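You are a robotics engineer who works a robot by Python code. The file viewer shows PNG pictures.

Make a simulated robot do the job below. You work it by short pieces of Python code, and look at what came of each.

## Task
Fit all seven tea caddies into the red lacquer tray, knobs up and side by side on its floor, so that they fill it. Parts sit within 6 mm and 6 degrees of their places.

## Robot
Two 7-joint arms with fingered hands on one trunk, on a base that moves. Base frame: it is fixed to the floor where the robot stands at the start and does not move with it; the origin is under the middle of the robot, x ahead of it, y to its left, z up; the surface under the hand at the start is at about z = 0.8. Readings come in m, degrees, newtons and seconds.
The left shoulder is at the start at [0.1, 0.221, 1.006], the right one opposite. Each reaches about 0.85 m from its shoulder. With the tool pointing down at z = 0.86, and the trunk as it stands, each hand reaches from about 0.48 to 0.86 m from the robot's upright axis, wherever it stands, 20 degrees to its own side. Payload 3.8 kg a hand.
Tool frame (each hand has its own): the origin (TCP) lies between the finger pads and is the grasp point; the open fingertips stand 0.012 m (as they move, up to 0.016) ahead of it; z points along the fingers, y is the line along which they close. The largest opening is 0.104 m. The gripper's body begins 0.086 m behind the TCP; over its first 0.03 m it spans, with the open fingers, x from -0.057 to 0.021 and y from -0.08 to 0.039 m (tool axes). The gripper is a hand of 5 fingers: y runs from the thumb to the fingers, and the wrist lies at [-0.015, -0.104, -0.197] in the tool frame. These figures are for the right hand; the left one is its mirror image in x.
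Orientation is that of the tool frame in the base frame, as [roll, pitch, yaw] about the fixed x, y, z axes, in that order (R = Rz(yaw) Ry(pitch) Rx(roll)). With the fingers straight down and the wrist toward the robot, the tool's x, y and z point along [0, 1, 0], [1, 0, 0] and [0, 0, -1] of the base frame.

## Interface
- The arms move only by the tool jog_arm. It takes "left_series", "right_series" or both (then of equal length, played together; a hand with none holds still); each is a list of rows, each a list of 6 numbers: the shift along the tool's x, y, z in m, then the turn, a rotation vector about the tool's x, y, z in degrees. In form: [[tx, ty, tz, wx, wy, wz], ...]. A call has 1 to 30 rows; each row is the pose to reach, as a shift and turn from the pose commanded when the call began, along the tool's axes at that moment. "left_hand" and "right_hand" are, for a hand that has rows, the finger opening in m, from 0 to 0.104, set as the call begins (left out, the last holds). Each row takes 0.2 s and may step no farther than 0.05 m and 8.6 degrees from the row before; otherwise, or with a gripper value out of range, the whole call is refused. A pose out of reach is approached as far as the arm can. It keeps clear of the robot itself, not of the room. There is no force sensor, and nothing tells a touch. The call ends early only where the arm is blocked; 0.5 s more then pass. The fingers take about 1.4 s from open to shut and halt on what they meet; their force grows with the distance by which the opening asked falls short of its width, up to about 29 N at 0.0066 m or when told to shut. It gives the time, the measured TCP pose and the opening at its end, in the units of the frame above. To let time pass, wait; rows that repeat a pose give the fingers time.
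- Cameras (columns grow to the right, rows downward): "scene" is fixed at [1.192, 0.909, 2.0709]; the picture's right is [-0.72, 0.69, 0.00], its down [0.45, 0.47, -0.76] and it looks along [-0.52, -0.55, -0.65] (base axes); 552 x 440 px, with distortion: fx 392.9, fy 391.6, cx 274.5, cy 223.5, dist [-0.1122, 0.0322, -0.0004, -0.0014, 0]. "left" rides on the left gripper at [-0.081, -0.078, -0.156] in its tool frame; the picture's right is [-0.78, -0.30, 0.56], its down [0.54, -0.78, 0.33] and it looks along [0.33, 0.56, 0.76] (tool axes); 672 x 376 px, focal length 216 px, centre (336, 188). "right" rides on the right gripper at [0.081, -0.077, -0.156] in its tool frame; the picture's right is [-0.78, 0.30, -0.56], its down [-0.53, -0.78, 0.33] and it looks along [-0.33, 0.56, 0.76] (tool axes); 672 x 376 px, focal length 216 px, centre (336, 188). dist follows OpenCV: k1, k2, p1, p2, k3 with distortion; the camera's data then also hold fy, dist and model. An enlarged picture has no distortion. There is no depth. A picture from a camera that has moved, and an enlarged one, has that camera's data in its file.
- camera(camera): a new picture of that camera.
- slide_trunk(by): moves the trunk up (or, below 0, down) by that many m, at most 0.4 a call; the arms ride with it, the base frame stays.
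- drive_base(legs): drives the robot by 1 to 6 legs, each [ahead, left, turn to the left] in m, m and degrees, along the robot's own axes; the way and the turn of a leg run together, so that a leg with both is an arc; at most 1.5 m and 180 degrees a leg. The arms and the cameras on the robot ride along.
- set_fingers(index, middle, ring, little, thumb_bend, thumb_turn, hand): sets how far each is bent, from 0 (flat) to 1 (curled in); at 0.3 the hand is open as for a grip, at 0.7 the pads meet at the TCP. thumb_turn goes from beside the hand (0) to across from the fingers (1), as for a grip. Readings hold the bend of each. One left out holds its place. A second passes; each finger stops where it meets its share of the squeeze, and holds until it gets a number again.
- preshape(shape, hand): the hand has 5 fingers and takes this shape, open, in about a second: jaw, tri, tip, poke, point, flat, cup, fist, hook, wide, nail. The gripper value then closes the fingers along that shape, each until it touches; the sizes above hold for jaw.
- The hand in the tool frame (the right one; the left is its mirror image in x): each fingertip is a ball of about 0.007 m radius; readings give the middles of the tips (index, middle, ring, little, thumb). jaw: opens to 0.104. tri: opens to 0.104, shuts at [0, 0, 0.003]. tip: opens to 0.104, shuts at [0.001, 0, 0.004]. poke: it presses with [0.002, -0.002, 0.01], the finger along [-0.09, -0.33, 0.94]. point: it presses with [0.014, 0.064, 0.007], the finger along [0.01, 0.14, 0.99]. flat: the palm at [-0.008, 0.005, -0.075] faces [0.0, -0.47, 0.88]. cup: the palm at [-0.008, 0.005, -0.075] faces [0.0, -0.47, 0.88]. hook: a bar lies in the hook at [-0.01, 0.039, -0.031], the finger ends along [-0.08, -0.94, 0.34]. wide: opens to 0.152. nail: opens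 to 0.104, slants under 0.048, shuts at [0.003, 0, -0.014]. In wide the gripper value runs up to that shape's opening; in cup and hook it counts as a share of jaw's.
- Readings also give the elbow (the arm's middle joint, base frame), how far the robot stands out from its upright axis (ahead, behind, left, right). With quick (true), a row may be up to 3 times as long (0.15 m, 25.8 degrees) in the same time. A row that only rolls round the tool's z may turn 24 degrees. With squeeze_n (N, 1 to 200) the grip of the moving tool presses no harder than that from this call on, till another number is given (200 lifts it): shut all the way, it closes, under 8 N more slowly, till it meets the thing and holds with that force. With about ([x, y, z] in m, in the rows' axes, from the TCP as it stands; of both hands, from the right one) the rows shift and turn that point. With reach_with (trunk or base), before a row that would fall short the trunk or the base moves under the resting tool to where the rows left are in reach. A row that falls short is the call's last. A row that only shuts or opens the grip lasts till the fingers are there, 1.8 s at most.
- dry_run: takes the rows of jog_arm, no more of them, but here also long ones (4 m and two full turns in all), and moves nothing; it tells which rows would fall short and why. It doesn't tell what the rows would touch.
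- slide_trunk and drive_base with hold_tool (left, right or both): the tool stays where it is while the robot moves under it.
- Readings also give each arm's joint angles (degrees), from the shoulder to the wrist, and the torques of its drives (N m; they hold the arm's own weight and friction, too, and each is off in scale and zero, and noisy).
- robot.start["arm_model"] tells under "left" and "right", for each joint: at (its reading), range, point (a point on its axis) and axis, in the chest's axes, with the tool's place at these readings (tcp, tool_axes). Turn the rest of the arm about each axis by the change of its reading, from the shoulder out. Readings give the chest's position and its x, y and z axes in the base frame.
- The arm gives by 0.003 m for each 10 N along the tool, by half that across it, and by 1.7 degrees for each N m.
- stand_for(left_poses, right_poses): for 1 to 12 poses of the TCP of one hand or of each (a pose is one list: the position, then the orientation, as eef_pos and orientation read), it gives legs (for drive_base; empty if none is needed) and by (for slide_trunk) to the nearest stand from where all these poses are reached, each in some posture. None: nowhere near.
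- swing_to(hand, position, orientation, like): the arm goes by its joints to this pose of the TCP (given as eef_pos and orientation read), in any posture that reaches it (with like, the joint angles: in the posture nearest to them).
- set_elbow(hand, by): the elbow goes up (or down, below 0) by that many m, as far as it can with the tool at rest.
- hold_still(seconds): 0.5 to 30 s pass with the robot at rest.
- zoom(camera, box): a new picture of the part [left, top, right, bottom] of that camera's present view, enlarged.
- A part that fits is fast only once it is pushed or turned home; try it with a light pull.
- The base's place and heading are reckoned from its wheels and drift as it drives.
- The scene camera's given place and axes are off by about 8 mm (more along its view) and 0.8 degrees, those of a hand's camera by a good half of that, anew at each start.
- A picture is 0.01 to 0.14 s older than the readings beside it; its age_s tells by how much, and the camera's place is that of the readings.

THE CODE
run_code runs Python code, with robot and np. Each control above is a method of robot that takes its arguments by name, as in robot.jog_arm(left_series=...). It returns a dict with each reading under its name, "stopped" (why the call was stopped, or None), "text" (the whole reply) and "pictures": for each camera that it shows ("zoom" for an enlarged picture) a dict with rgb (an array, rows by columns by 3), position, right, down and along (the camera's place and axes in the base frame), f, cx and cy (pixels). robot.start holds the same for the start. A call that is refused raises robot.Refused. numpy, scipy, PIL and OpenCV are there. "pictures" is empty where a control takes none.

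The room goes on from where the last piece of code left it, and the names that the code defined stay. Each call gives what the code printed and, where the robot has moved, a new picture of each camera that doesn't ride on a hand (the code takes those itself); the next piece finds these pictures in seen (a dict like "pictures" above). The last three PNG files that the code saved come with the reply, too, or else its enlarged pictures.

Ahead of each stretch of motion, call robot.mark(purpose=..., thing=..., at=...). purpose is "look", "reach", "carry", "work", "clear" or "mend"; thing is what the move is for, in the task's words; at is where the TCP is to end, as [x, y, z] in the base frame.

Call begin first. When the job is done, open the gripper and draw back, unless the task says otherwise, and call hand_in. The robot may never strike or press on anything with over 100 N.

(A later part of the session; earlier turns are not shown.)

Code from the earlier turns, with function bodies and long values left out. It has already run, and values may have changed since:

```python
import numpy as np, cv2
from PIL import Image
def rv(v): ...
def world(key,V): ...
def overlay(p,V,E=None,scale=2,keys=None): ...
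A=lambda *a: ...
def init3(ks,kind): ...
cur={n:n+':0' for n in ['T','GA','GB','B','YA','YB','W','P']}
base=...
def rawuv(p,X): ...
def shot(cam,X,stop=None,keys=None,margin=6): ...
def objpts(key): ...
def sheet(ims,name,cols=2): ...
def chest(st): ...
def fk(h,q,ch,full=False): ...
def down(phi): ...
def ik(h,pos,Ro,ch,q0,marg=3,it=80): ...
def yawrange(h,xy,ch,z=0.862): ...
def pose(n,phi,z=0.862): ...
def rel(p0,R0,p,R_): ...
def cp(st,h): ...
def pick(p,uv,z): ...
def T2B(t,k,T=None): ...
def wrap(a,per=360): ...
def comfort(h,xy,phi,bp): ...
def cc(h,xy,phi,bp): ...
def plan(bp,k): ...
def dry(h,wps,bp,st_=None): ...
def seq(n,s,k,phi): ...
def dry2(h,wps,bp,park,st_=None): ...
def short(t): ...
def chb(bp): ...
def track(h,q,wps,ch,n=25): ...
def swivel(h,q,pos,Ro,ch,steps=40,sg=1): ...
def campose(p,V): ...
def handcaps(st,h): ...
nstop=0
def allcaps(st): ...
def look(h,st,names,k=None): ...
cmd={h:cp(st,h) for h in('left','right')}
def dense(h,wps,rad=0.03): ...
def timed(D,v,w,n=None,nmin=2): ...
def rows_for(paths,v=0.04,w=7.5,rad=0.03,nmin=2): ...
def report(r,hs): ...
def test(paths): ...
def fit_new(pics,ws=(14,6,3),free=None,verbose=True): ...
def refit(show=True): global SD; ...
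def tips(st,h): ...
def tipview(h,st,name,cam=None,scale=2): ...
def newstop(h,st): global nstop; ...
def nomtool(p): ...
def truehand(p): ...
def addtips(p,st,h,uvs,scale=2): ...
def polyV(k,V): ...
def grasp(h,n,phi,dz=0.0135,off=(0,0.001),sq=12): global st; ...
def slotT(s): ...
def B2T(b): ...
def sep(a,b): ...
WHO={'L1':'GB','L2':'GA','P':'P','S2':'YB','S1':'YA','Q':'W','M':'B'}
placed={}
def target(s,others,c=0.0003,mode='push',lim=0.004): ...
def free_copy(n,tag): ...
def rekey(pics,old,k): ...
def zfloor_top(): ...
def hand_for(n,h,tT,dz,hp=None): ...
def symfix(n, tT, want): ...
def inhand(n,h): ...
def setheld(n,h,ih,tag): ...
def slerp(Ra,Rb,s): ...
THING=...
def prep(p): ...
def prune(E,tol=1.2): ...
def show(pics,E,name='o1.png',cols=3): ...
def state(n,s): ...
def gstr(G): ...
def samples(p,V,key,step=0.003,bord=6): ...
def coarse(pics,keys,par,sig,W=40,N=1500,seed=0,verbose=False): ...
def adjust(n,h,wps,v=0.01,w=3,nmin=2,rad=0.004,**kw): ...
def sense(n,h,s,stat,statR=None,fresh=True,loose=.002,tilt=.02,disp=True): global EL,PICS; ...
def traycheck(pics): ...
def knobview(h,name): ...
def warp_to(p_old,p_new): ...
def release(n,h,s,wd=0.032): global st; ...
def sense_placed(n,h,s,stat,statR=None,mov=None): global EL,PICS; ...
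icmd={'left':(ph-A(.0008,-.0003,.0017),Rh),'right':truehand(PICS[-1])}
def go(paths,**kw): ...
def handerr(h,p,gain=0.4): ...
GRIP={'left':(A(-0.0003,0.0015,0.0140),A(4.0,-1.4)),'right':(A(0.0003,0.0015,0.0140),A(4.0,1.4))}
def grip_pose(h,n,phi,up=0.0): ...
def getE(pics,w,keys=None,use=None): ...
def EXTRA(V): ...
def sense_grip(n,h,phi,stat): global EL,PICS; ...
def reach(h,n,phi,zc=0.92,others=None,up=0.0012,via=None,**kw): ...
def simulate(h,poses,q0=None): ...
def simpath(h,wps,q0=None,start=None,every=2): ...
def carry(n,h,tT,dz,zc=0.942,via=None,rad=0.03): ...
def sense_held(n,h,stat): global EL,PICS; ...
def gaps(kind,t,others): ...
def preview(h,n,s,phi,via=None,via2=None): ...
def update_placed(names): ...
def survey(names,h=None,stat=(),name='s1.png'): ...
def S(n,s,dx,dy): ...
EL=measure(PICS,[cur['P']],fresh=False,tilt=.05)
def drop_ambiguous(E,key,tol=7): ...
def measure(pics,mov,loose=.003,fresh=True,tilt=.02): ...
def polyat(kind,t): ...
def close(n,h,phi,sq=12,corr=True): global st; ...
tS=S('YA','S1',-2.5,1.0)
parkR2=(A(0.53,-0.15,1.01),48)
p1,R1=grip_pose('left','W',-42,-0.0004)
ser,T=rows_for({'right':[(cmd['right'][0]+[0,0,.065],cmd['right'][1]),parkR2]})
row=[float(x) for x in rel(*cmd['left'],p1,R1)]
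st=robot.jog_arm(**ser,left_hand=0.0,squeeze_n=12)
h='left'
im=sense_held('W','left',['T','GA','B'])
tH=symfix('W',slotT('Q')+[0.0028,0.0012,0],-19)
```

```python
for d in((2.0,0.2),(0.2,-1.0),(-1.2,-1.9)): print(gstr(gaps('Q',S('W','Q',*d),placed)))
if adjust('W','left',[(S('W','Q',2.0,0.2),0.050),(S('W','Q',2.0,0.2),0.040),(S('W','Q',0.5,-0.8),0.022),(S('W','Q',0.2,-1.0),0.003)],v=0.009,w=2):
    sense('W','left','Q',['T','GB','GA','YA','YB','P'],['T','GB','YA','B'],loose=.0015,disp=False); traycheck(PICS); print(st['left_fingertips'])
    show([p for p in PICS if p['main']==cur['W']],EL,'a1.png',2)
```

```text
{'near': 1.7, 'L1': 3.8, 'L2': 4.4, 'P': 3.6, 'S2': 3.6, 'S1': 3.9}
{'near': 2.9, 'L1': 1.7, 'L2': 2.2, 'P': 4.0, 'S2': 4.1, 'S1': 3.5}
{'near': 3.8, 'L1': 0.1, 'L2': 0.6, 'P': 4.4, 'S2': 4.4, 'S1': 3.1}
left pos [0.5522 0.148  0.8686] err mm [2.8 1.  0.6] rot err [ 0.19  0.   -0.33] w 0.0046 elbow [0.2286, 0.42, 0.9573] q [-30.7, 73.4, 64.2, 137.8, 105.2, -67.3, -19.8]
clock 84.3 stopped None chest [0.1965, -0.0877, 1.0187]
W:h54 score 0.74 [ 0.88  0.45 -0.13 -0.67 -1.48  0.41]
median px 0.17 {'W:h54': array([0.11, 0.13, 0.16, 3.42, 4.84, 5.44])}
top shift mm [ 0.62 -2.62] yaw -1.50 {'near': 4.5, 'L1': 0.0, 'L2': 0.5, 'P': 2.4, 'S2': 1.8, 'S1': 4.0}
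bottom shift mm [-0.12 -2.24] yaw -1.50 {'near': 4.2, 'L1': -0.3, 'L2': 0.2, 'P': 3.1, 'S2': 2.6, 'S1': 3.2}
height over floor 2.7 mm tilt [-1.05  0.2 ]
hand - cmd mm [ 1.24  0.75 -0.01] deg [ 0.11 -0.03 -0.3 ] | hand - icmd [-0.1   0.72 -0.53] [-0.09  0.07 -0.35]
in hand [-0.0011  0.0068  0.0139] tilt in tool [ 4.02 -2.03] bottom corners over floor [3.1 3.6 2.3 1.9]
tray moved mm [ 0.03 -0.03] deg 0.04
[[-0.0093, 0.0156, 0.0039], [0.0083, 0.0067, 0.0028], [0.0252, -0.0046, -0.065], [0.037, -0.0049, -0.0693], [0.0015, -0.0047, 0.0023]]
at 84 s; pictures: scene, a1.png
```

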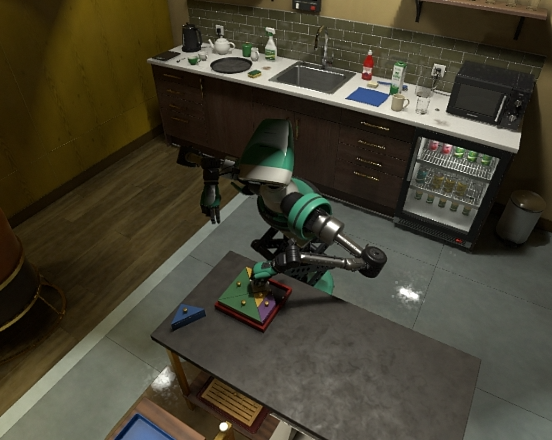

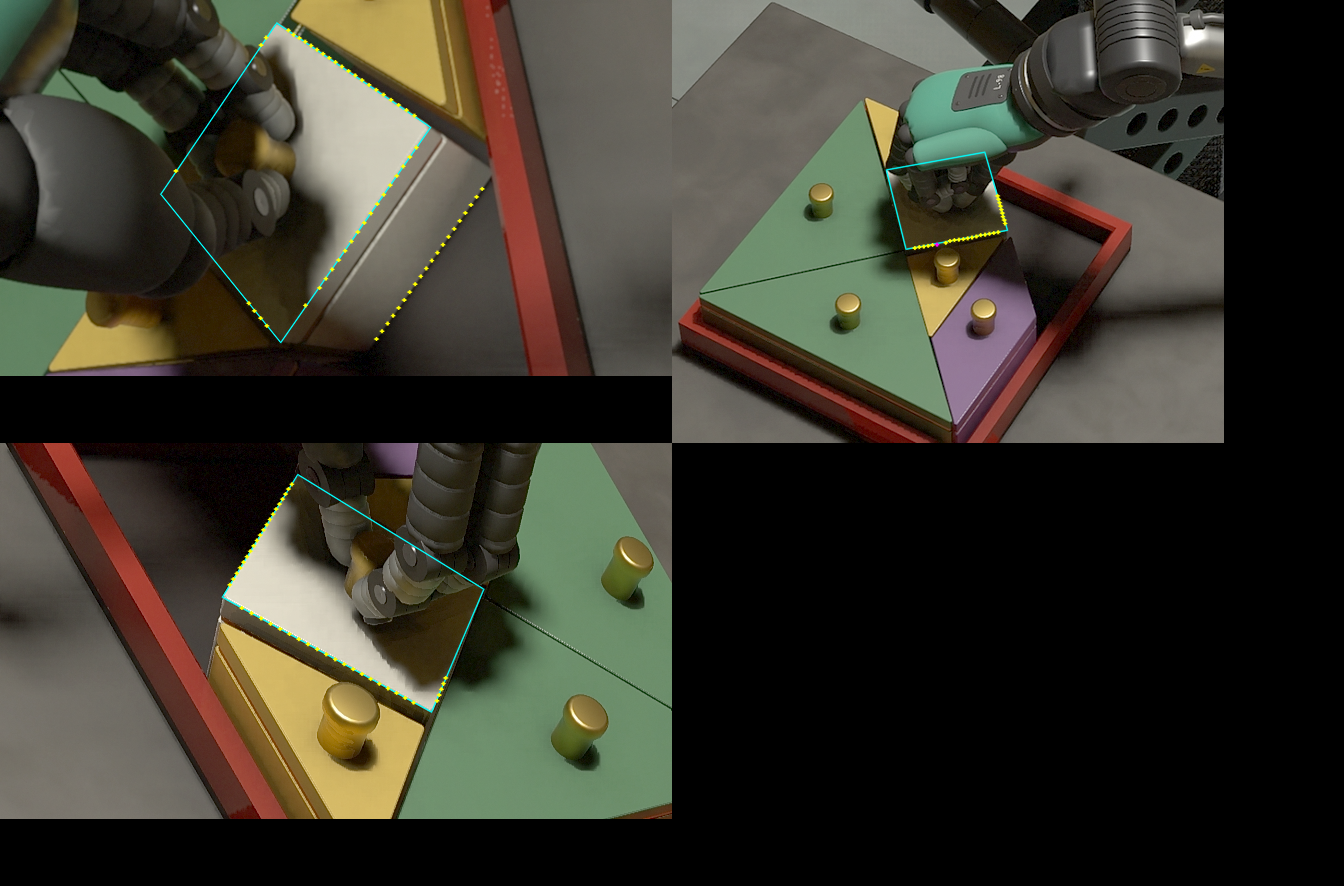

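```python
tS=S('W','Q',-1.5,-1.7)+[0,0,np.radians(0.4)]
adjust('W','left',[(tS,0.0012),(tS,-0.0008)],v=0.0025,w=1.5)
release('W','left','Q',wd=0.038)
sense_placed('W','left','Q',['T','GB','GA','YA','YB','P'],['T','GB','YA','B'])
show([p for p in PICS if p['main']==cur['W']],EL,'a1.png',2)
tE=target('M',placed,mode='entry'); print((tE-slotT('M'))*1000,gstr(gaps('M',tE,placed)))
preview('left','B','M',-10); preview('left','B','M',5)
```

```text
left pos [0.552  0.1453 0.8666] err mm [1.9 0.3 2. ] rot err [ 0.15  0.02 -0.  ] w 0.0045 elbow [0.2286, 0.42, 0.9573] q [-31.0, 73.5, 64.4, 139.4, 102.3, -67.0, -16.5]
clock 85.2 stopped None chest [0.1964, -0.0879, 1.0188]
left pos [0.5507 0.1462 0.8668] err mm [0.6 1.2 2.2] rot err [0.31 0.13 0.1 ] w 0.0388 elbow [0.2286, 0.42, 0.9573] q [-31.0, 73.4, 64.4, 139.4, 102.3, -67.2, -16.4]
clock 87.7 stopped None chest [0.1958, -0.0875, 1.0183]
W:t56 score 0.75 [ 0.04 -0.23 -0.35]
median px 0.18 {'W:t56': array([0.09, 0.12, 3.47])}
hand - cmd mm [-0.98  0.74  0.55] deg [0.33 0.25 0.04] | hand - icmd [-1.06  1.17  0.23] [ 0.28  0.3  -0.17]
L1 [-1.45 -0.7 ] yaw 0.04 {'far': 1.6, 'near': 3.0, 'right': 0.2, 'L2': 1.1, 'S2': 5.5, 'S1': 1.6, 'Q': -0.4}
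L2 [-1.37 -1.22] yaw 0.21 {'far': 0.1, 'right': 1.1, 'left': 3.5, 'L1': 1.1, 'P': -0.5, 'S2': -0.5, 'Q': 0.7}
P [ 0.85 -3.35] yaw -0.91 {'far': -1.4, 'left': 0.5, 'L2': -0.5, 'S2': 0.5, 'Q': 4.9}
S2 [ 0.85 -5.  ] yaw -0.08 {'L1': 5.5, 'L2': -0.5, 'P': 0.5, 'Q': 4.9}
S1 [-1.8   0.97] yaw 0.30 {'near': 0.5, 'right': 0.4, 'L1': 1.6, 'Q': 2.5}
Q [-1.83 -1.81] yaw -0.20 {'near': 3.7, 'L1': -0.4, 'L2': 0.7, 'P': 4.9, 'S2': 4.9, 'S1': 2.5}
tray moved mm [ 0.04 -0.03] deg 0.04
[0.1066 0.1066 0.    ] {'near': 1.6, 'left': 1.6, 'P': 1.6, 'S2': 4.4, 'S1': 3.6, 'Q': 3.4}
B -10 > -116 every row is in reach
[-28.  76.  68. 138. 107. -71. -14.] [0.238 0.422 0.968] edge dist 0.086 0.0
[-31. 105.  65. 121.  97. -59.  13.] [0.346 0.401 1.062] edge dist -0.011 0.0
[-38. 133.  64.  94.  92. -55.  34.] [0.446 0.316 1.115] edge dist -0.082 0.0
[-46. 143.  61.  83.  88. -50.  43.] [0.484 0.274 1.1  ] edge dist -0.106 0.0
 carry
[-43. 143.  62.  82.  91. -54.  40.] [0.48  0.273 1.111] edge dist -0.102 0.0
[-39. 130.  69.  91. 101. -58.  15.] [0.438 0.328 1.108] edge dist -0.078 0.0
[-40. 114.  74. 101. 116. -65. -19.] [0.386 0.38  1.073] edge dist -0.043 0.0
[-41. 103.  78. 107. 129. -80. -48.] [0.343 0.405 1.048] edge dist -0.009 0.0
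[-40.  94.  79. 112. 137. -99. -70.] [0.307 0.417 1.028] edge dist 0.021 0.0
[-45.  88.  74. 118. 131. -95. -81.] [0.283 0.422 1.007] edge dist 0.043 0.0
B 5 > -101 every row is in reach
[-28.  76.  68. 138. 107. -71. -14.] [0.239 0.422 0.968] edge dist 0.086 0.0
[-31. 105.  65. 123.  92. -60.  22.] [0.345 0.402 1.062] edge dist -0.010 0.0
[-38. 135.  64.  95.  85. -61.  52.] [0.451 0.306 1.121] edge dist -0.084 0.0
[-46. 146.  61.  84.  80. -58.  62.] [0.49  0.26  1.105] edge dist -0.108 0.0
 carry
[-43. 146.  62.  82.  83. -61.  59.] [0.486 0.259 1.116] edge dist -0.104 0.0
[-37. 131.  67.  95.  91. -61.  37.] [0.439 0.323 1.116] edge dist -0.077 0.0
[-37. 112.  71. 108. 106. -63.   1.] [0.376 0.384 1.076] edge dist -0.035 0.0
[-36.  98.  75. 113. 122. -75. -32.] [0.324 0.412 1.041] edge dist 0.007 0.0
[-35.  89.  77. 116. 133. -93. -58.] [0.285 0.422 1.014] edge dist 0.042 0.0
[-40.  82.  71. 122. 128. -90. -69.] [0.257 0.424 0.991] edge dist 0.068 0.0
at 88 s; pictures: scene, a1.png
```

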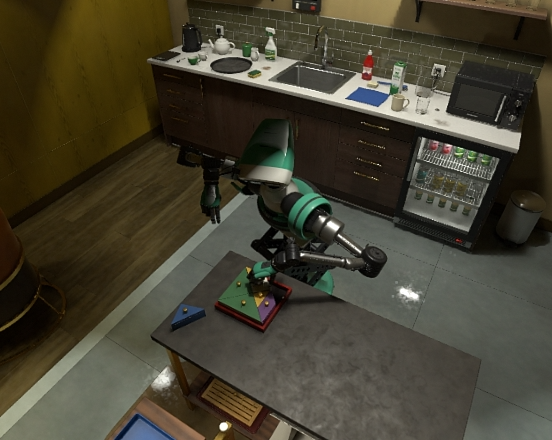

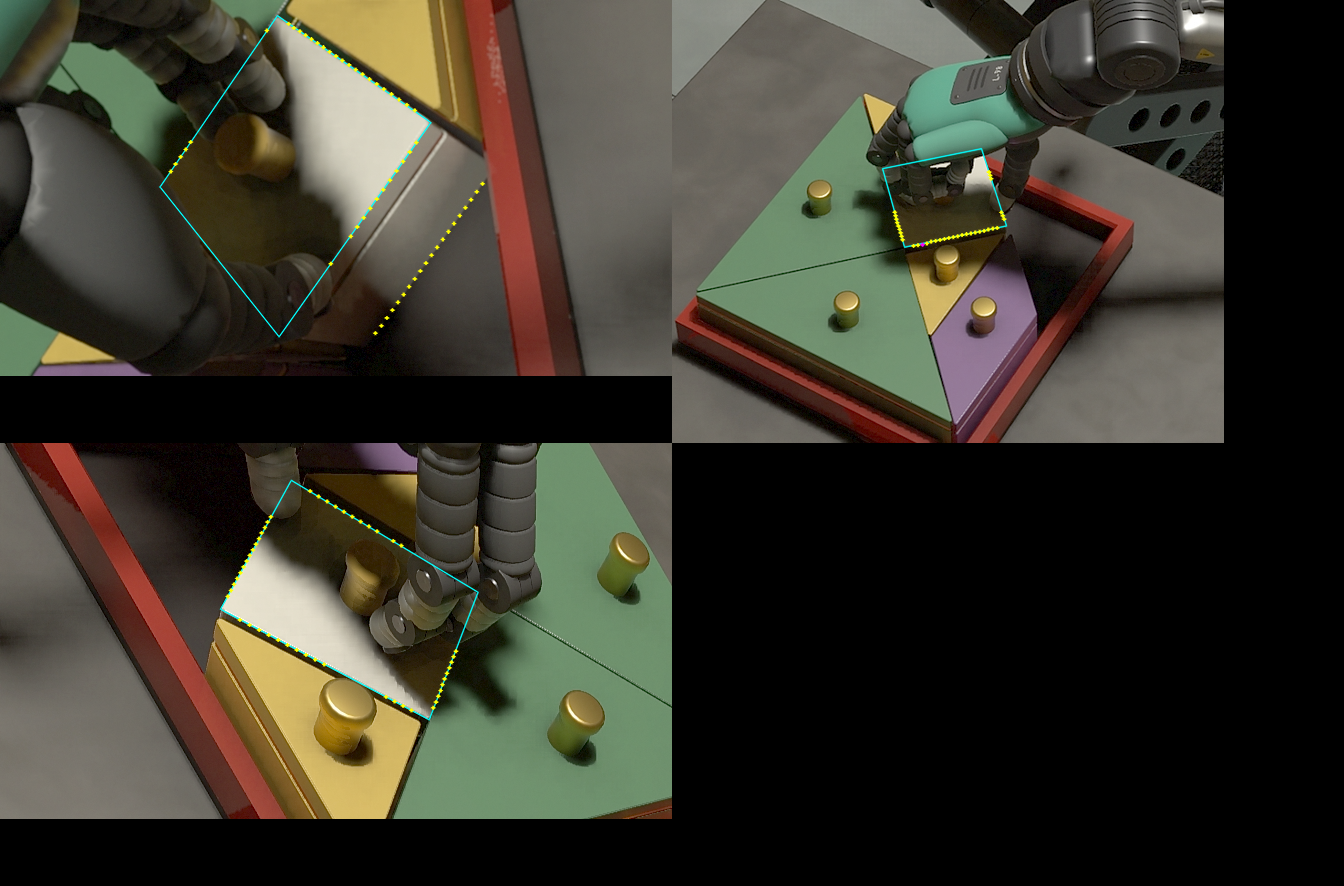

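```python
GRIP['left']=(A(-0.0003,0.0012,0.0140),A(4.3,-2.0))
if reach('left','B',-15,up=0.0005,left_hand=0.034): sense_grip('B','left',-15,['T','GB','GA'])
print(st['left_fingertips'])
```

```text
left pos [0.8461 0.0458 0.8593] err mm [3.9 1.1 1.1] rot err [-0.1  -0.38 -0.29] w 0.0348 elbow [0.4752, 0.2857, 1.1036] q [-44.4, 140.3, 58.3, 87.7, 83.0, -44.3, 41.8]
clock 90.7 stopped None chest [0.196, -0.0875, 1.0211]
median px 0.17 {}
hand - cmd mm [1.21 0.37 1.7 ] deg [ 0.02 -0.32 -0.1 ] | hand - icmd [1.21 0.37 1.7 ] [ 0.02 -0.32 -0.1 ]
to go (tool axes) mm [-0.8 -1.2  2.1] [ 0.31 -0.09 -0.09]
[[-0.0092, 0.0229, 0.0041], [0.009, 0.0245, 0.0038], [0.0248, -0.0069, -0.0556], [0.0356, -0.0078, -0.062], [0.0003, -0.0244, 0.0029]]
at 91 s; pictures: scene, g59.png
```

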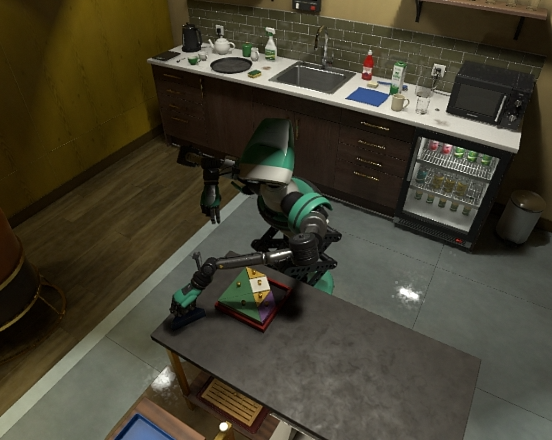

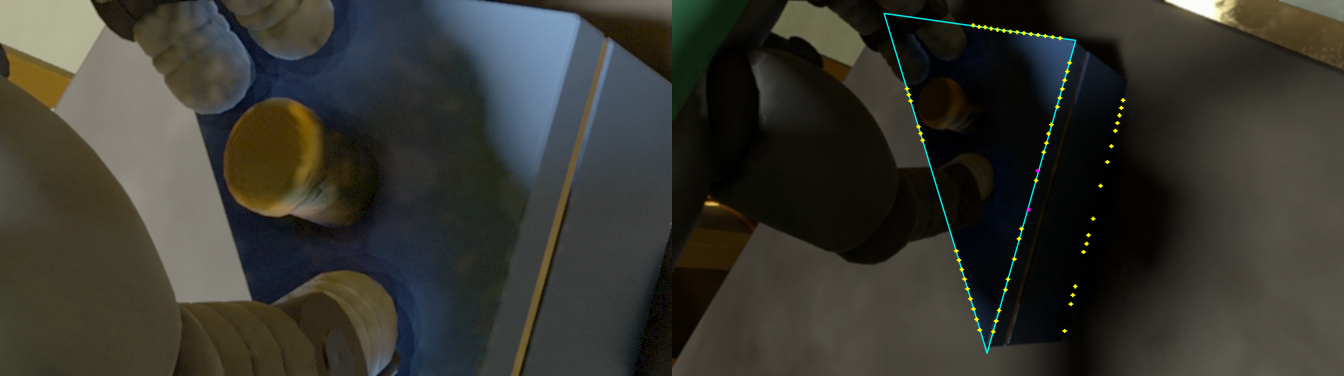

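```python
go({'left':[grip_pose('left','B',-15,-0.0005)]},nmin=1)
close('B','left',-15,corr=False)
im=sense_held('B','left',['T','GB','GA'])
ps,E=survey(['GA','GB','P','YB','YA','W'],'right',[])
Image.fromarray(im).save('a0.png')
tE=target('M',placed,mode='entry'); print((tE-slotT('M'))*1000,gstr(gaps('M',tE,placed)))
```

```text
left pos [0.8433 0.045  0.8596] err mm [1.1 0.3 2.4] rot err [-0.09  0.44  0.14] w 0.034 elbow [0.4771, 0.2852, 1.1034] q [-44.4, 140.6, 58.3, 87.4, 83.8, -45.0, 41.8]
clock 91.3 stopped None chest [0.1955, -0.0875, 1.0211]
left pos [0.8415 0.0439 0.8599] err mm [-0.7 -0.8  2.7] rot err [-0.09  0.44  0.14] w 0.0056 elbow [0.4771, 0.2852, 1.1034] q [-44.4, 140.6, 58.3, 87.6, 83.8, -45.1, 41.9]
clock 92.8 stopped None chest [0.1966, -0.0879, 1.0207]
width 0.0056 [[-0.0092, 0.0125, 0.0054], [0.0088, 0.0124, 0.0043], [0.0248, -0.0069, -0.0556], [0.0356, -0.0078, -0.062], [0.0007, -0.0109, 0.0038]] [0.65, 0.65, 0.95, 0.96, 0.69, 1.0]
B:g59 score 0.49 [ 0.51 -0.17  0.07 -0.02  0.54 -0.24]
median px 0.21 {'B:g59': array([0.49, 0.79, 1.1 , 5.76, 6.79, 6.64])}
hand - cmd mm [-0.98 -0.96  1.73] deg [0.03 0.46 0.29] | hand - icmd [-0.24 -0.74  2.74] [0.04 0.27 0.23]
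in hand [0.0005 0.0023 0.0155] tilt in tool [ 3.82 -1.75] pose [ 0.8448  0.0438  0.8436  0.5735  0.0025 -0.0011] was [0.8444 0.0443 0.5764]
GA:t22 score 0.74 [-0.11  0.1   0.02]
GB:t13 score 0.88 [0.3  0.02 0.01]
P:t33 score 0.77 [-0.13  0.02  0.03]
YB:t42 score 0.88 [-0.19 -0.11 -0.04]
YA:t48 score 0.91 [-0.14 -0.07 -0.01]
W:t56 score 0.91 [ 0.29  0.09 -0.  ]
median px 0.16 {'GA:t22': array([0.14, 0.2 , 2.38]), 'GB:t13': array([0.16, 0.14, 1.91]), 'P:t33': array([0.15, 0.14, 1.6 ]), 'YB:t42': array([0.15, 0.12, 3.76]), 'YA:t48': array([0.12, 0.17, 3.78]), 'W:t56': array([0.1 , 0.12, 3.61])}
L1 [-1.51 -1.04] yaw 0.10 {'far': 1.2, 'near': 3.4, 'right': 0.0, 'L2': -0.6, 'S2': 5.2, 'S1': 2.0, 'Q': -0.3}
L2 [-2.04 -0.89] yaw -0.46 {'far': 0.1, 'right': 0.0, 'left': 4.6, 'L1': -0.6, 'P': 0.8, 'S2': -0.3, 'Q': 0.0}
P [ 0.81 -3.29] yaw -0.89 {'far': -1.4, 'left': 0.5, 'L2': 0.8, 'S2': 0.6, 'Q': 4.8}
S2 [ 0.79 -4.96] yaw -0.16 {'L1': 5.2, 'L2': -0.3, 'P': 0.6, 'Q': 4.5}
S1 [-1.87  1.04] yaw 0.26 {'near': 0.5, 'right': 0.4, 'L1': 2.0, 'Q': 3.1}
Q [-1.83 -2.26] yaw 0.08 {'near': 4.2, 'L1': -0.3, 'L2': 0.0, 'P': 4.8, 'S2': 4.5, 'S1': 3.1}
tray moved mm [ 0.07 -0.05] deg 0.03
[0.1009 0.1009 0.    ] {'near': 1.6, 'left': 1.6, 'P': 1.6, 'S2': 4.4, 'S1': 3.6, 'Q': 3.8}
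at 93 s; pictures: scene, s1.png, a0.png
```

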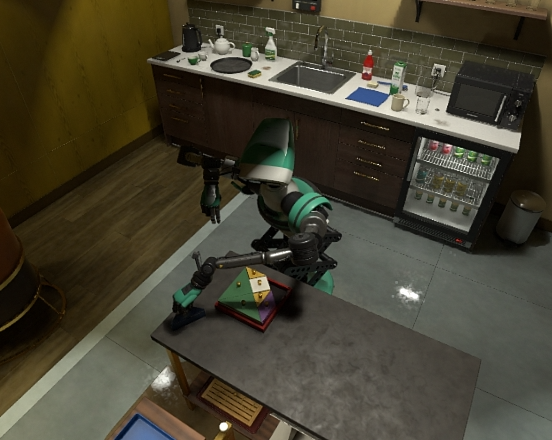

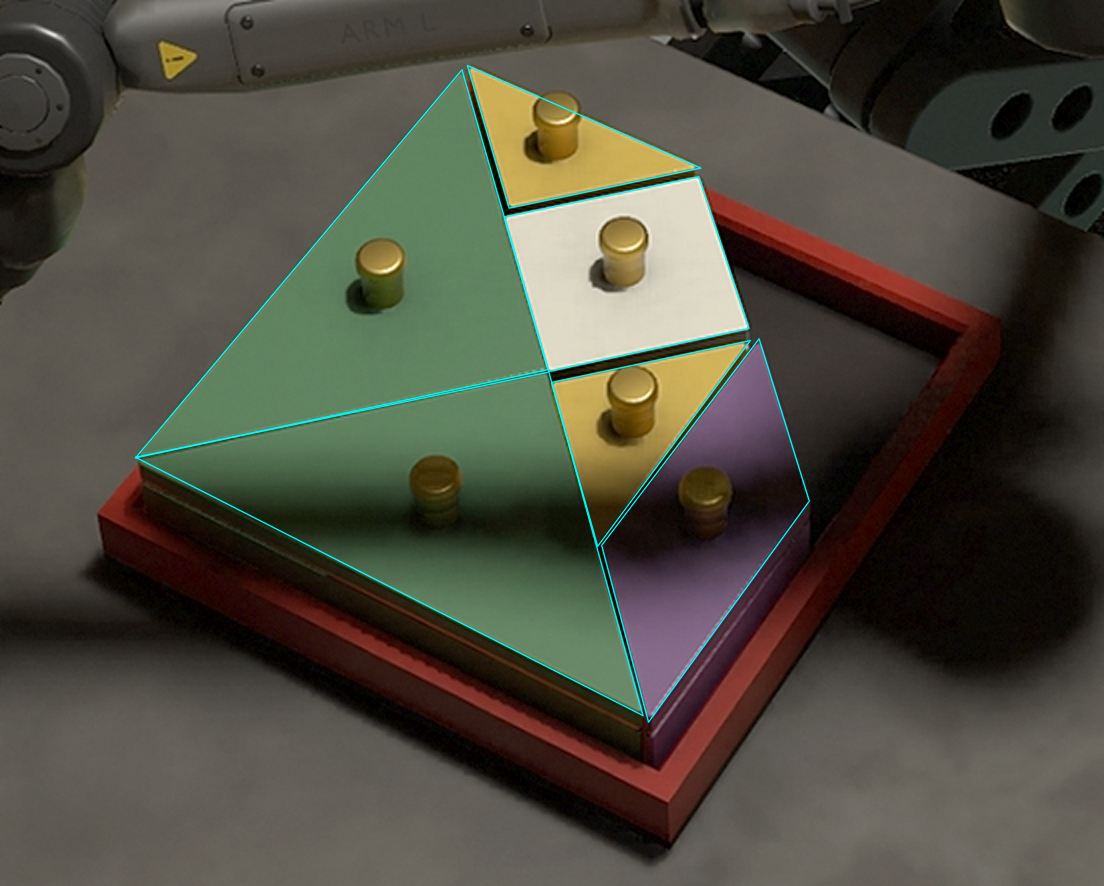

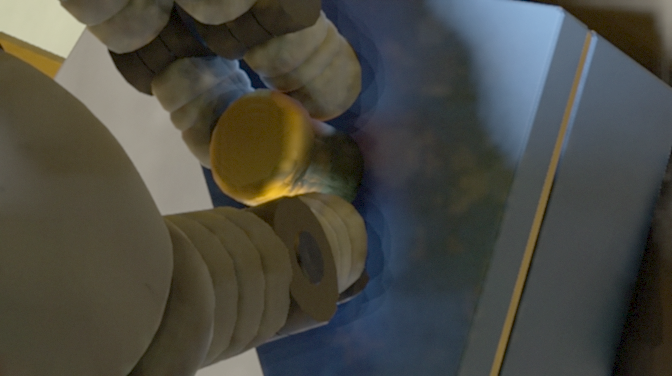

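```python
tH=symfix('B',slotT('M')+[0.006,0.006,0],-106); print(gstr(gaps('M',tH,placed)))
if carry('B','left',tH,0.032,zc=0.952):
    sense('B','left','M',['T','W','P','YB','YA'],['T','GB','YA','W'],loose=.003,tilt=.04,disp=False)
    print(st['left_fingertips'])
    sheet([im,knobview('left','')[0]],'a0.png'); show([p for p in PICS if p['main']==cur['B']],EL,'a1.png',2)
```

```text
{'near': -4.3, 'left': -4.3, 'P': 10.0, 'S1': 10.3}
left pos [0.5123 0.2079 0.8982] err mm [ 1.7  2.2 -1. ] rot err [-0.11 -0.23 -0.19] w 0.0041 elbow [0.2844, 0.4225, 1.0088] q [-35.4, 88.0, 68.0, 115.1, 136.8, -101.2, -85.4]
clock 97.8 stopped None chest [0.1952, -0.0869, 1.0206]
B:h61 score 0.63 [-0.05  0.43 -0.5  -0.18 -0.38 -0.1 ]
median px 0.11 {'B:h61': array([0.13, 0.16, 0.2 , 2.35, 4.31, 4.73])}
top shift mm [7.26 5.79] yaw -0.44 {'near': -4.6, 'left': -5.8, 'P': 10.7, 'S1': 11.6}
bottom shift mm [6.69 5.56] yaw -0.44 {'near': -4.3, 'left': -5.2, 'P': 10.1, 'S1': 11.1}
height over floor 30.7 mm tilt [-0.6 -0.5]
hand - cmd mm [-0.43  2.3  -2.16] deg [-0.1  -0.11 -0.15] | hand - icmd [-0.43  2.3  -2.16] [-0.1  -0.11 -0.15]
in hand [0.0012 0.0031 0.0148] tilt in tool [ 3.59 -1.16] bottom corners over floor [30.1 31.3 30.6]
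[[-0.0089, 0.0108, 0.0037], [0.0093, 0.0109, 0.0038], [0.025, -0.0042, -0.0656], [0.0371, -0.0061, -0.0712], [0.0012, -0.0077, 0.0029]]
at 98 s; pictures: scene, a0.png, a1.png
```

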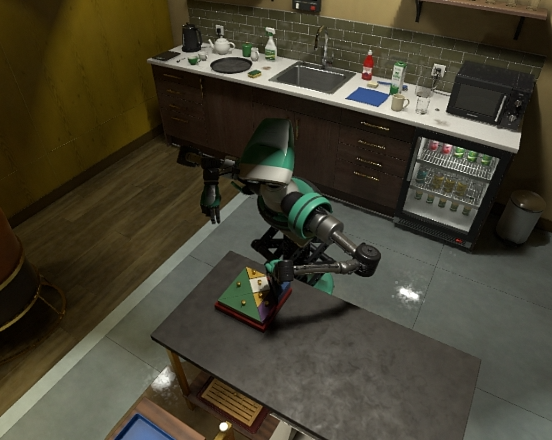

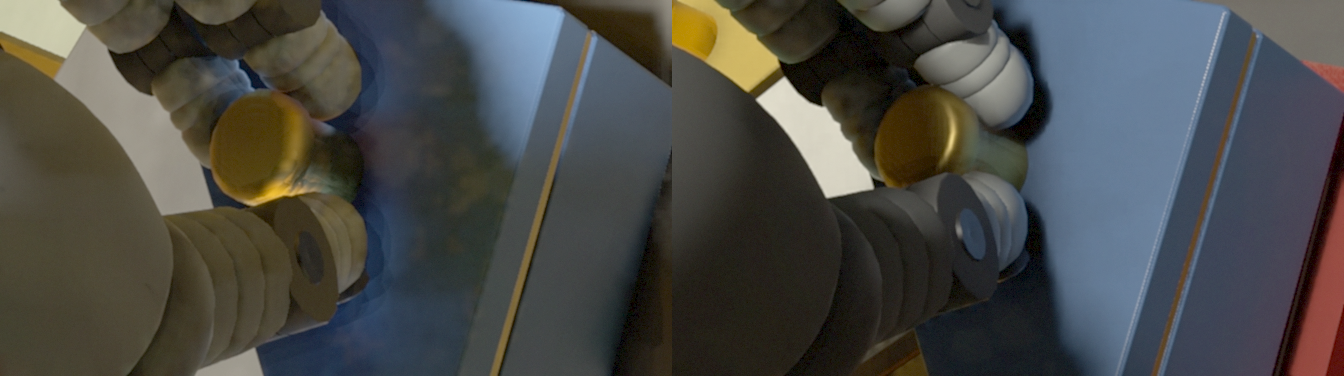

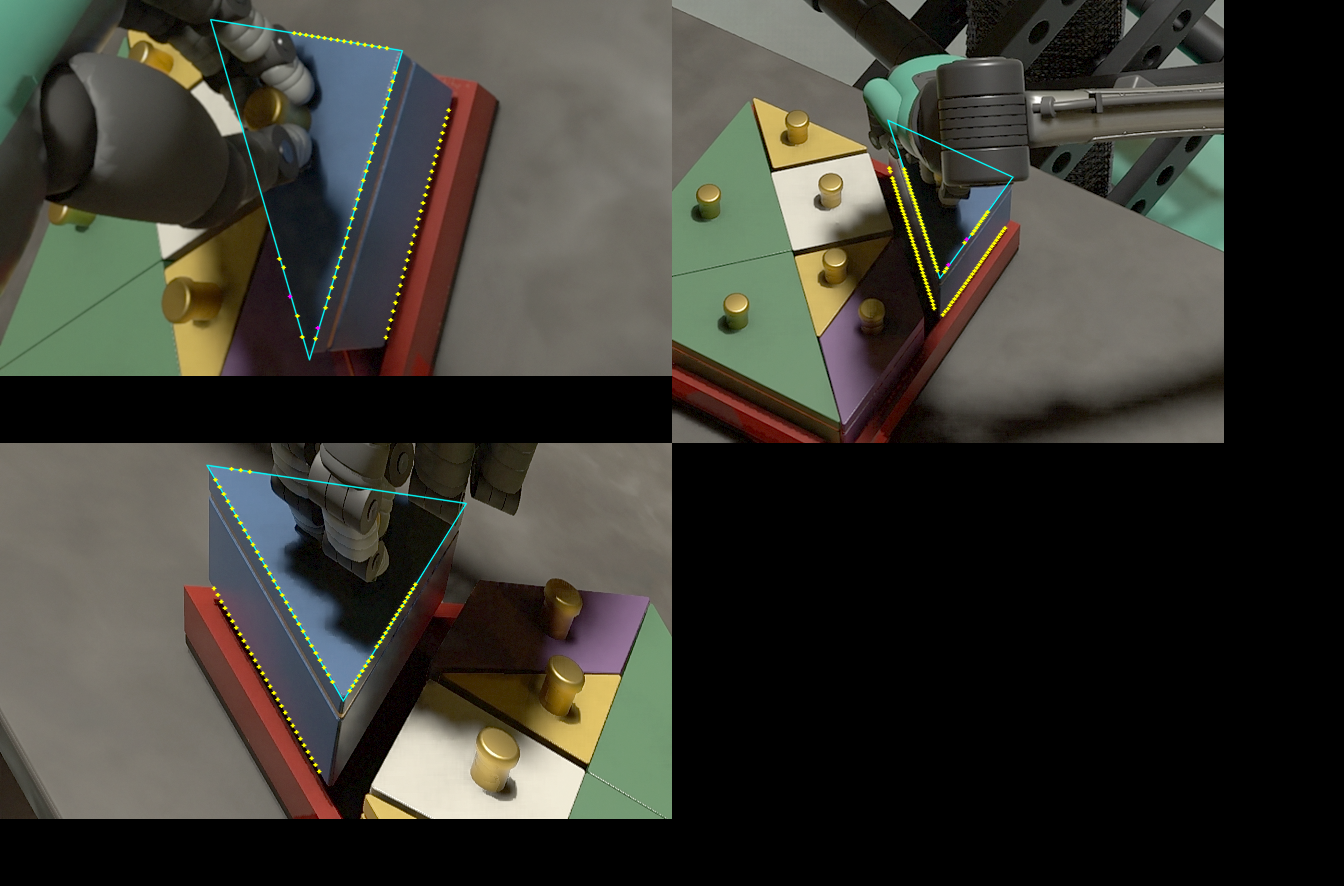

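```python
if adjust('B','left',[(S('B','M',0.3,-0.1),0.0255)],v=0.004,w=1.5):
    sense('B','left','M',['T','W','P','YB','YA'],['T','GB','YA','W'],loose=.0015,disp=False)
    show([p for p in PICS if p['main']==cur['B']],EL,'a1.png',2)
```

```text
left pos [0.5191 0.2014 0.8915] err mm [ 1.2 -1.5 -0.4] rot err [-0.13 -0.21  0.02] w 0.0041 elbow [0.2911, 0.4243, 1.0135] q [-36.0, 89.9, 67.0, 114.3, 136.6, -99.3, -85.3]
clock 99.0 stopped None chest [0.1953, -0.0869, 1.0206]
B:h63 score 0.69 [ 0.09 -0.6  -0.2   0.   -0.25 -0.01]
median px 0.13 {'B:h63': array([0.13, 0.15, 0.21, 2.45, 5.24, 5.63])}
top shift mm [-0.68  0.09] yaw 0.01 {'near': 1.6, 'left': 2.4, 'P': 1.1, 'S2': 3.8, 'S1': 3.1, 'Q': 3.2}
bottom shift mm [-0.94  0.31] yaw 0.01 {'near': 1.4, 'left': 2.7, 'P': 1.0, 'S2': 3.8, 'S1': 2.8, 'Q': 3.2}
height over floor 25.1 mm tilt [-0.39  0.18]
hand - cmd mm [ 0.2  -0.68  0.05] deg [-0.28  0.04  0.04] | hand - icmd [-0.06  0.68 -1.24] [-0.34 -0.02 -0.05]
in hand [0.0013 0.0034 0.0152] tilt in tool [ 3.42 -1.21] bottom corners over floor [25.1 25.7 24.6]
at 99 s; pictures: scene, a1.png
```

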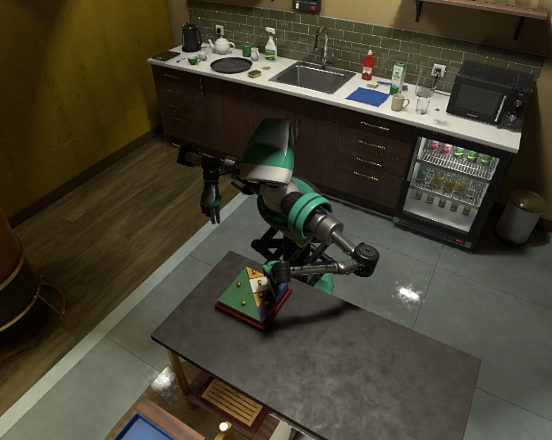

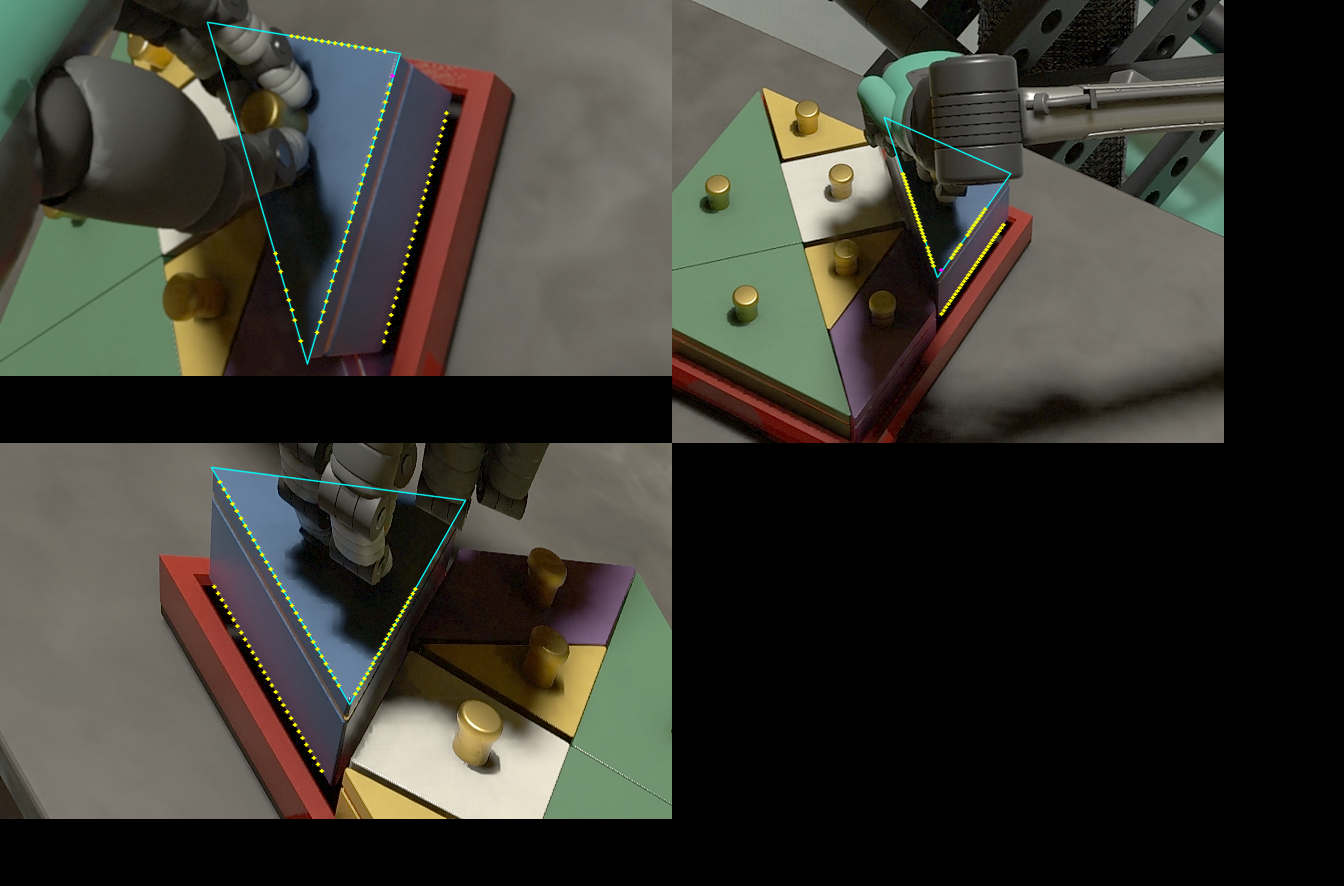

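```python
tS=S('B','M',0.0,0.1)
if adjust('B','left',[(tS,0.021),(tS,-0.0008)],v=0.006,w=1.5):
    sense('B','left','M',['T','W','P','YB','YA'],['T','GB','YA','W'],loose=.0015,disp=False); traycheck(PICS)
    show([p for p in PICS if p['main']==cur['B']],EL,'a1.png',2)
```

```text
left pos [0.5201 0.2025 0.8672] err mm [ 2.2 -0.3  1.1] rot err [ 0.32 -0.29  0.01] w 0.0041 elbow [0.2877, 0.4229, 1.0093] q [-37.3, 89.0, 64.6, 115.5, 133.8, -96.9, -87.4]
clock 100.8 stopped None chest [0.1953, -0.0869, 1.0206]
B:h65 score 0.66 [ 0.14 -0.28  0.54  0.07 -0.31 -0.12]
median px 0.13 {'B:h65': array([0.12, 0.21, 0.22, 2.6 , 8.25, 7.32])}
top shift mm [-0.35 -0.08] yaw 0.16 {'near': 1.7, 'left': 1.9, 'P': 1.2, 'S2': 4.0, 'S1': 3.5, 'Q': 3.2}
bottom shift mm [-0.4 -0.2] yaw 0.16 {'near': 1.8, 'left': 2.0, 'P': 1.1, 'S2': 3.8, 'S1': 3.6, 'Q': 3.1}
height over floor 0.1 mm tilt [-0.02 -0.16]
hand - cmd mm [ 0.13 -0.58  0.11] deg [ 0.09 -0.19  0.12] | hand - icmd [ 0.09 -0.26 -0.64] [-0.11 -0.2   0.09]
in hand [0.0012 0.0031 0.0144] tilt in tool [ 3.32 -1.18] bottom corners over floor [-0.1  0.1  0.2]
tray moved mm [ 0.06 -0.03] deg 0.03
at 101 s; pictures: scene, a1.png
```

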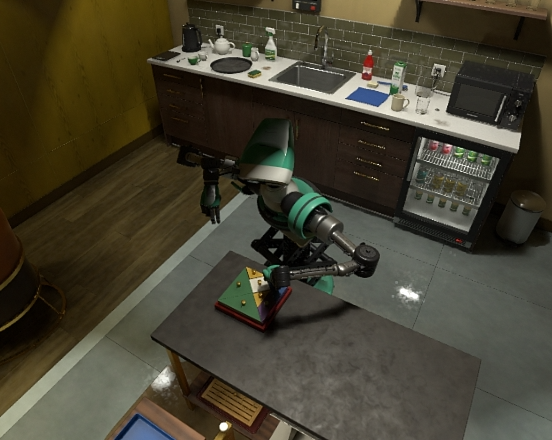

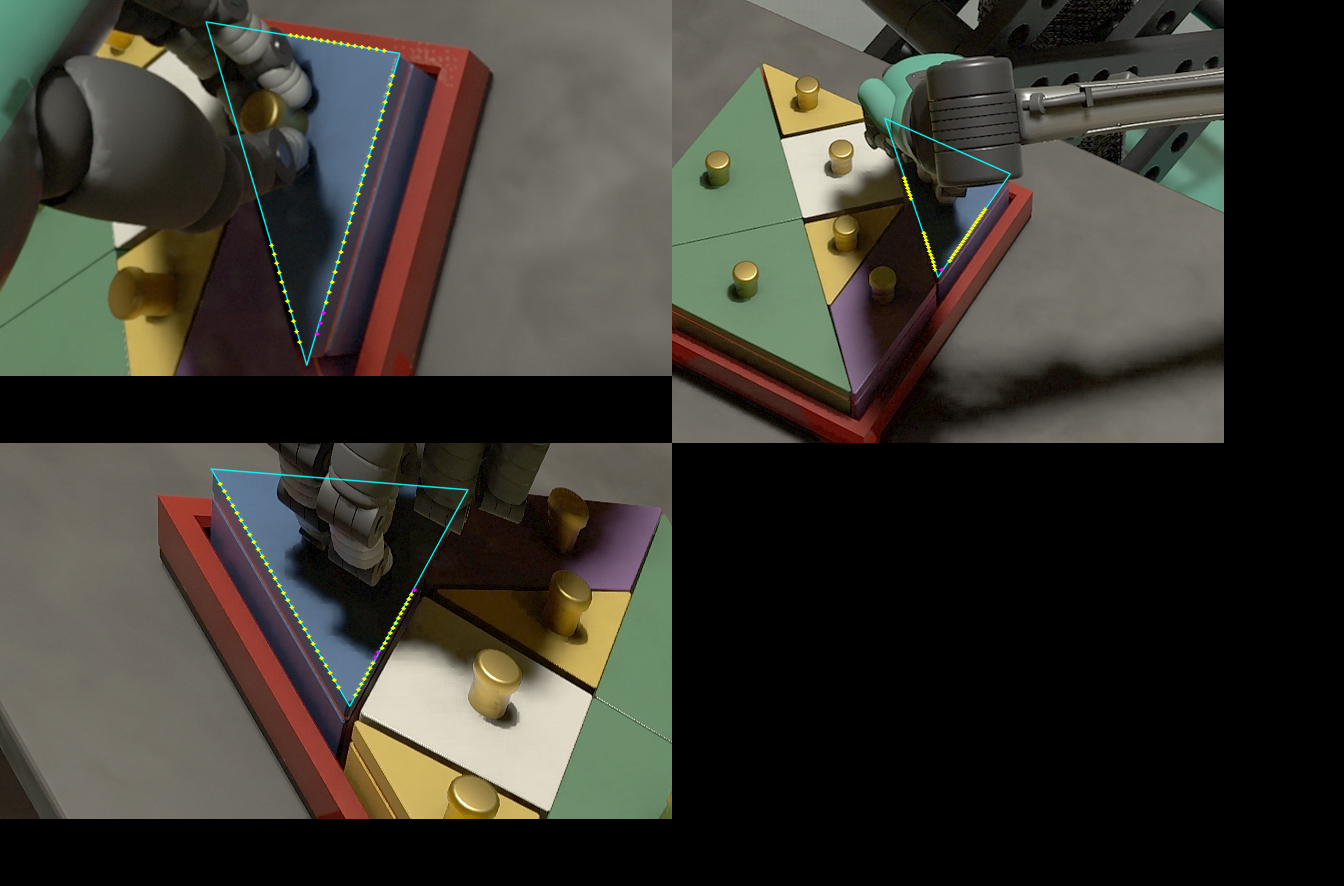

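```python
release('B','left','M',wd=0.036)
cmd['left']=icmd['left']; p0,R0=cmd['left']
robot.mark(purpose='clear',thing=THING['B'],at=[0.50,0.38,1.02])
go({'left':[(p0+[0,0,.075],R0),((0.50,0.38,1.02),-70)]},rad=0.035)
names=['GA','GB','P','YB','YA','W','B']
ps=look('scene',st,names+['T'])+look('right',st,names+['T'])+look('left',st,names+['T'])
E=measure(ps,[cur[m] for m in names],loose=.001); update_placed(names); traycheck(ps)
for sl,tt in placed.items(): print(WHO[sl],'off %.1f mm'%(np.linalg.norm((tt-slotT(sl))[:2])*1000),'%.1f deg'%np.degrees(tt[2]-slotT(sl)[2]))
for cam,nm in(('scene','f1.png'),('left','f2.png'),('right','f3.png')):
    p=shot(cam,np.concatenate([objpts(cur[m]) for m in names+['T']]),stop=base[cam].get('stop'),margin=8)
    Image.fromarray(cv2.resize((255*(p['rgb']/255.)**0.75).astype(np.uint8),None,fx=2,fy=2,interpolation=cv2.INTER_CUBIC)).save(nm)
```

```text
left pos [0.5204 0.2028 0.8675] err mm [2.4 0.6 1.3] rot err [ 0.24 -0.1  -0.01] w 0.0392 elbow [0.2875, 0.4205, 1.01] q [-37.3, 89.1, 64.5, 115.4, 133.8, -97.0, -87.4]
clock 102.5 stopped None chest [0.195, -0.087, 1.0206]
left pos [0.5017 0.3791 1.0206] err mm [ 1.7 -0.9  0.6] rot err [ 0.09  0.35 -0.2 ] w 0.0353 elbow [0.2418, 0.4225, 0.9989] q [-32.9, 79.8, 93.9, 92.9, 124.6, -116.3, -53.0]
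clock 105.2 stopped None chest [0.1962, -0.0871, 1.0239]
GA:t22 score 0.71 [0.48 0.86 0.12]
GB:t13 score 0.74 [-0.05  0.25 -0.01]
P:t33 score 0.72 [0.07 0.37 0.02]
YB:t42 score 0.77 [0.12 0.36 0.02]
YA:t48 score 0.86 [-0.24  0.37 -0.  ]
W:t56 score 0.83 [-0.07  0.19  0.01]
B:t67 score 0.71 [-0.06  0.1   0.01]
median px 0.15 {'GA:t22': array([0.12, 0.18, 2.  ]), 'GB:t13': array([0.14, 0.12, 1.68]), 'P:t33': array([0.13, 0.13, 1.56]), 'YB:t42': array([0.13, 0.1 , 3.24]), 'YA:t48': array([0.11, 0.14, 3.04]), 'W:t56': array([0.09, 0.11, 3.12]), 'B:t67': array([0.1 , 0.13, 1.97])}
L1 [-1.5  -1.07] yaw 0.06 {'far': 1.2, 'near': 3.4, 'right': 0.1, 'L2': 0.9, 'S2': 5.3, 'S1': 1.9, 'Q': -0.3}
L2 [-1.34 -1.19] yaw 0.17 {'far': 0.3, 'right': 1.1, 'left': 3.5, 'L1': 0.9, 'P': -0.5, 'S2': -0.5, 'Q': 0.2}
P [ 0.8  -3.29] yaw -0.90 {'far': -1.4, 'left': 0.5, 'L2': -0.5, 'S2': 0.4, 'Q': 4.7, 'M': 1.1}
S2 [ 0.85 -5.03] yaw -0.10 {'L1': 5.3, 'L2': -0.5, 'P': 0.4, 'Q': 4.5, 'M': 3.9}
S1 [-1.81  0.97] yaw 0.30 {'near': 0.5, 'right': 0.4, 'L1': 1.9, 'Q': 3.0, 'M': 3.5}
Q [-1.79 -2.29] yaw 0.06 {'near': 4.2, 'L1': -0.3, 'L2': 0.2, 'P': 4.7, 'S2': 4.5, 'S1': 3.0, 'M': 3.2}
M [-0.36 -0.22] yaw 0.00 {'near': 2.0, 'left': 2.1, 'P': 1.1, 'S2': 3.9, 'S1': 3.5, 'Q': 3.2}
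tray moved mm [0.07 0.  ] deg 0.02
GB off 1.8 mm 0.1 deg
GA off 1.8 mm 0.2 deg
P off 3.4 mm -0.9 deg
YB off 5.1 mm -0.1 deg
YA off 2.1 mm 0.3 deg
W off 2.9 mm 0.1 deg
B off 0.4 mm 0.0 deg
at 105 s; pictures: scene, f1.png, f2.png, f3.png
```

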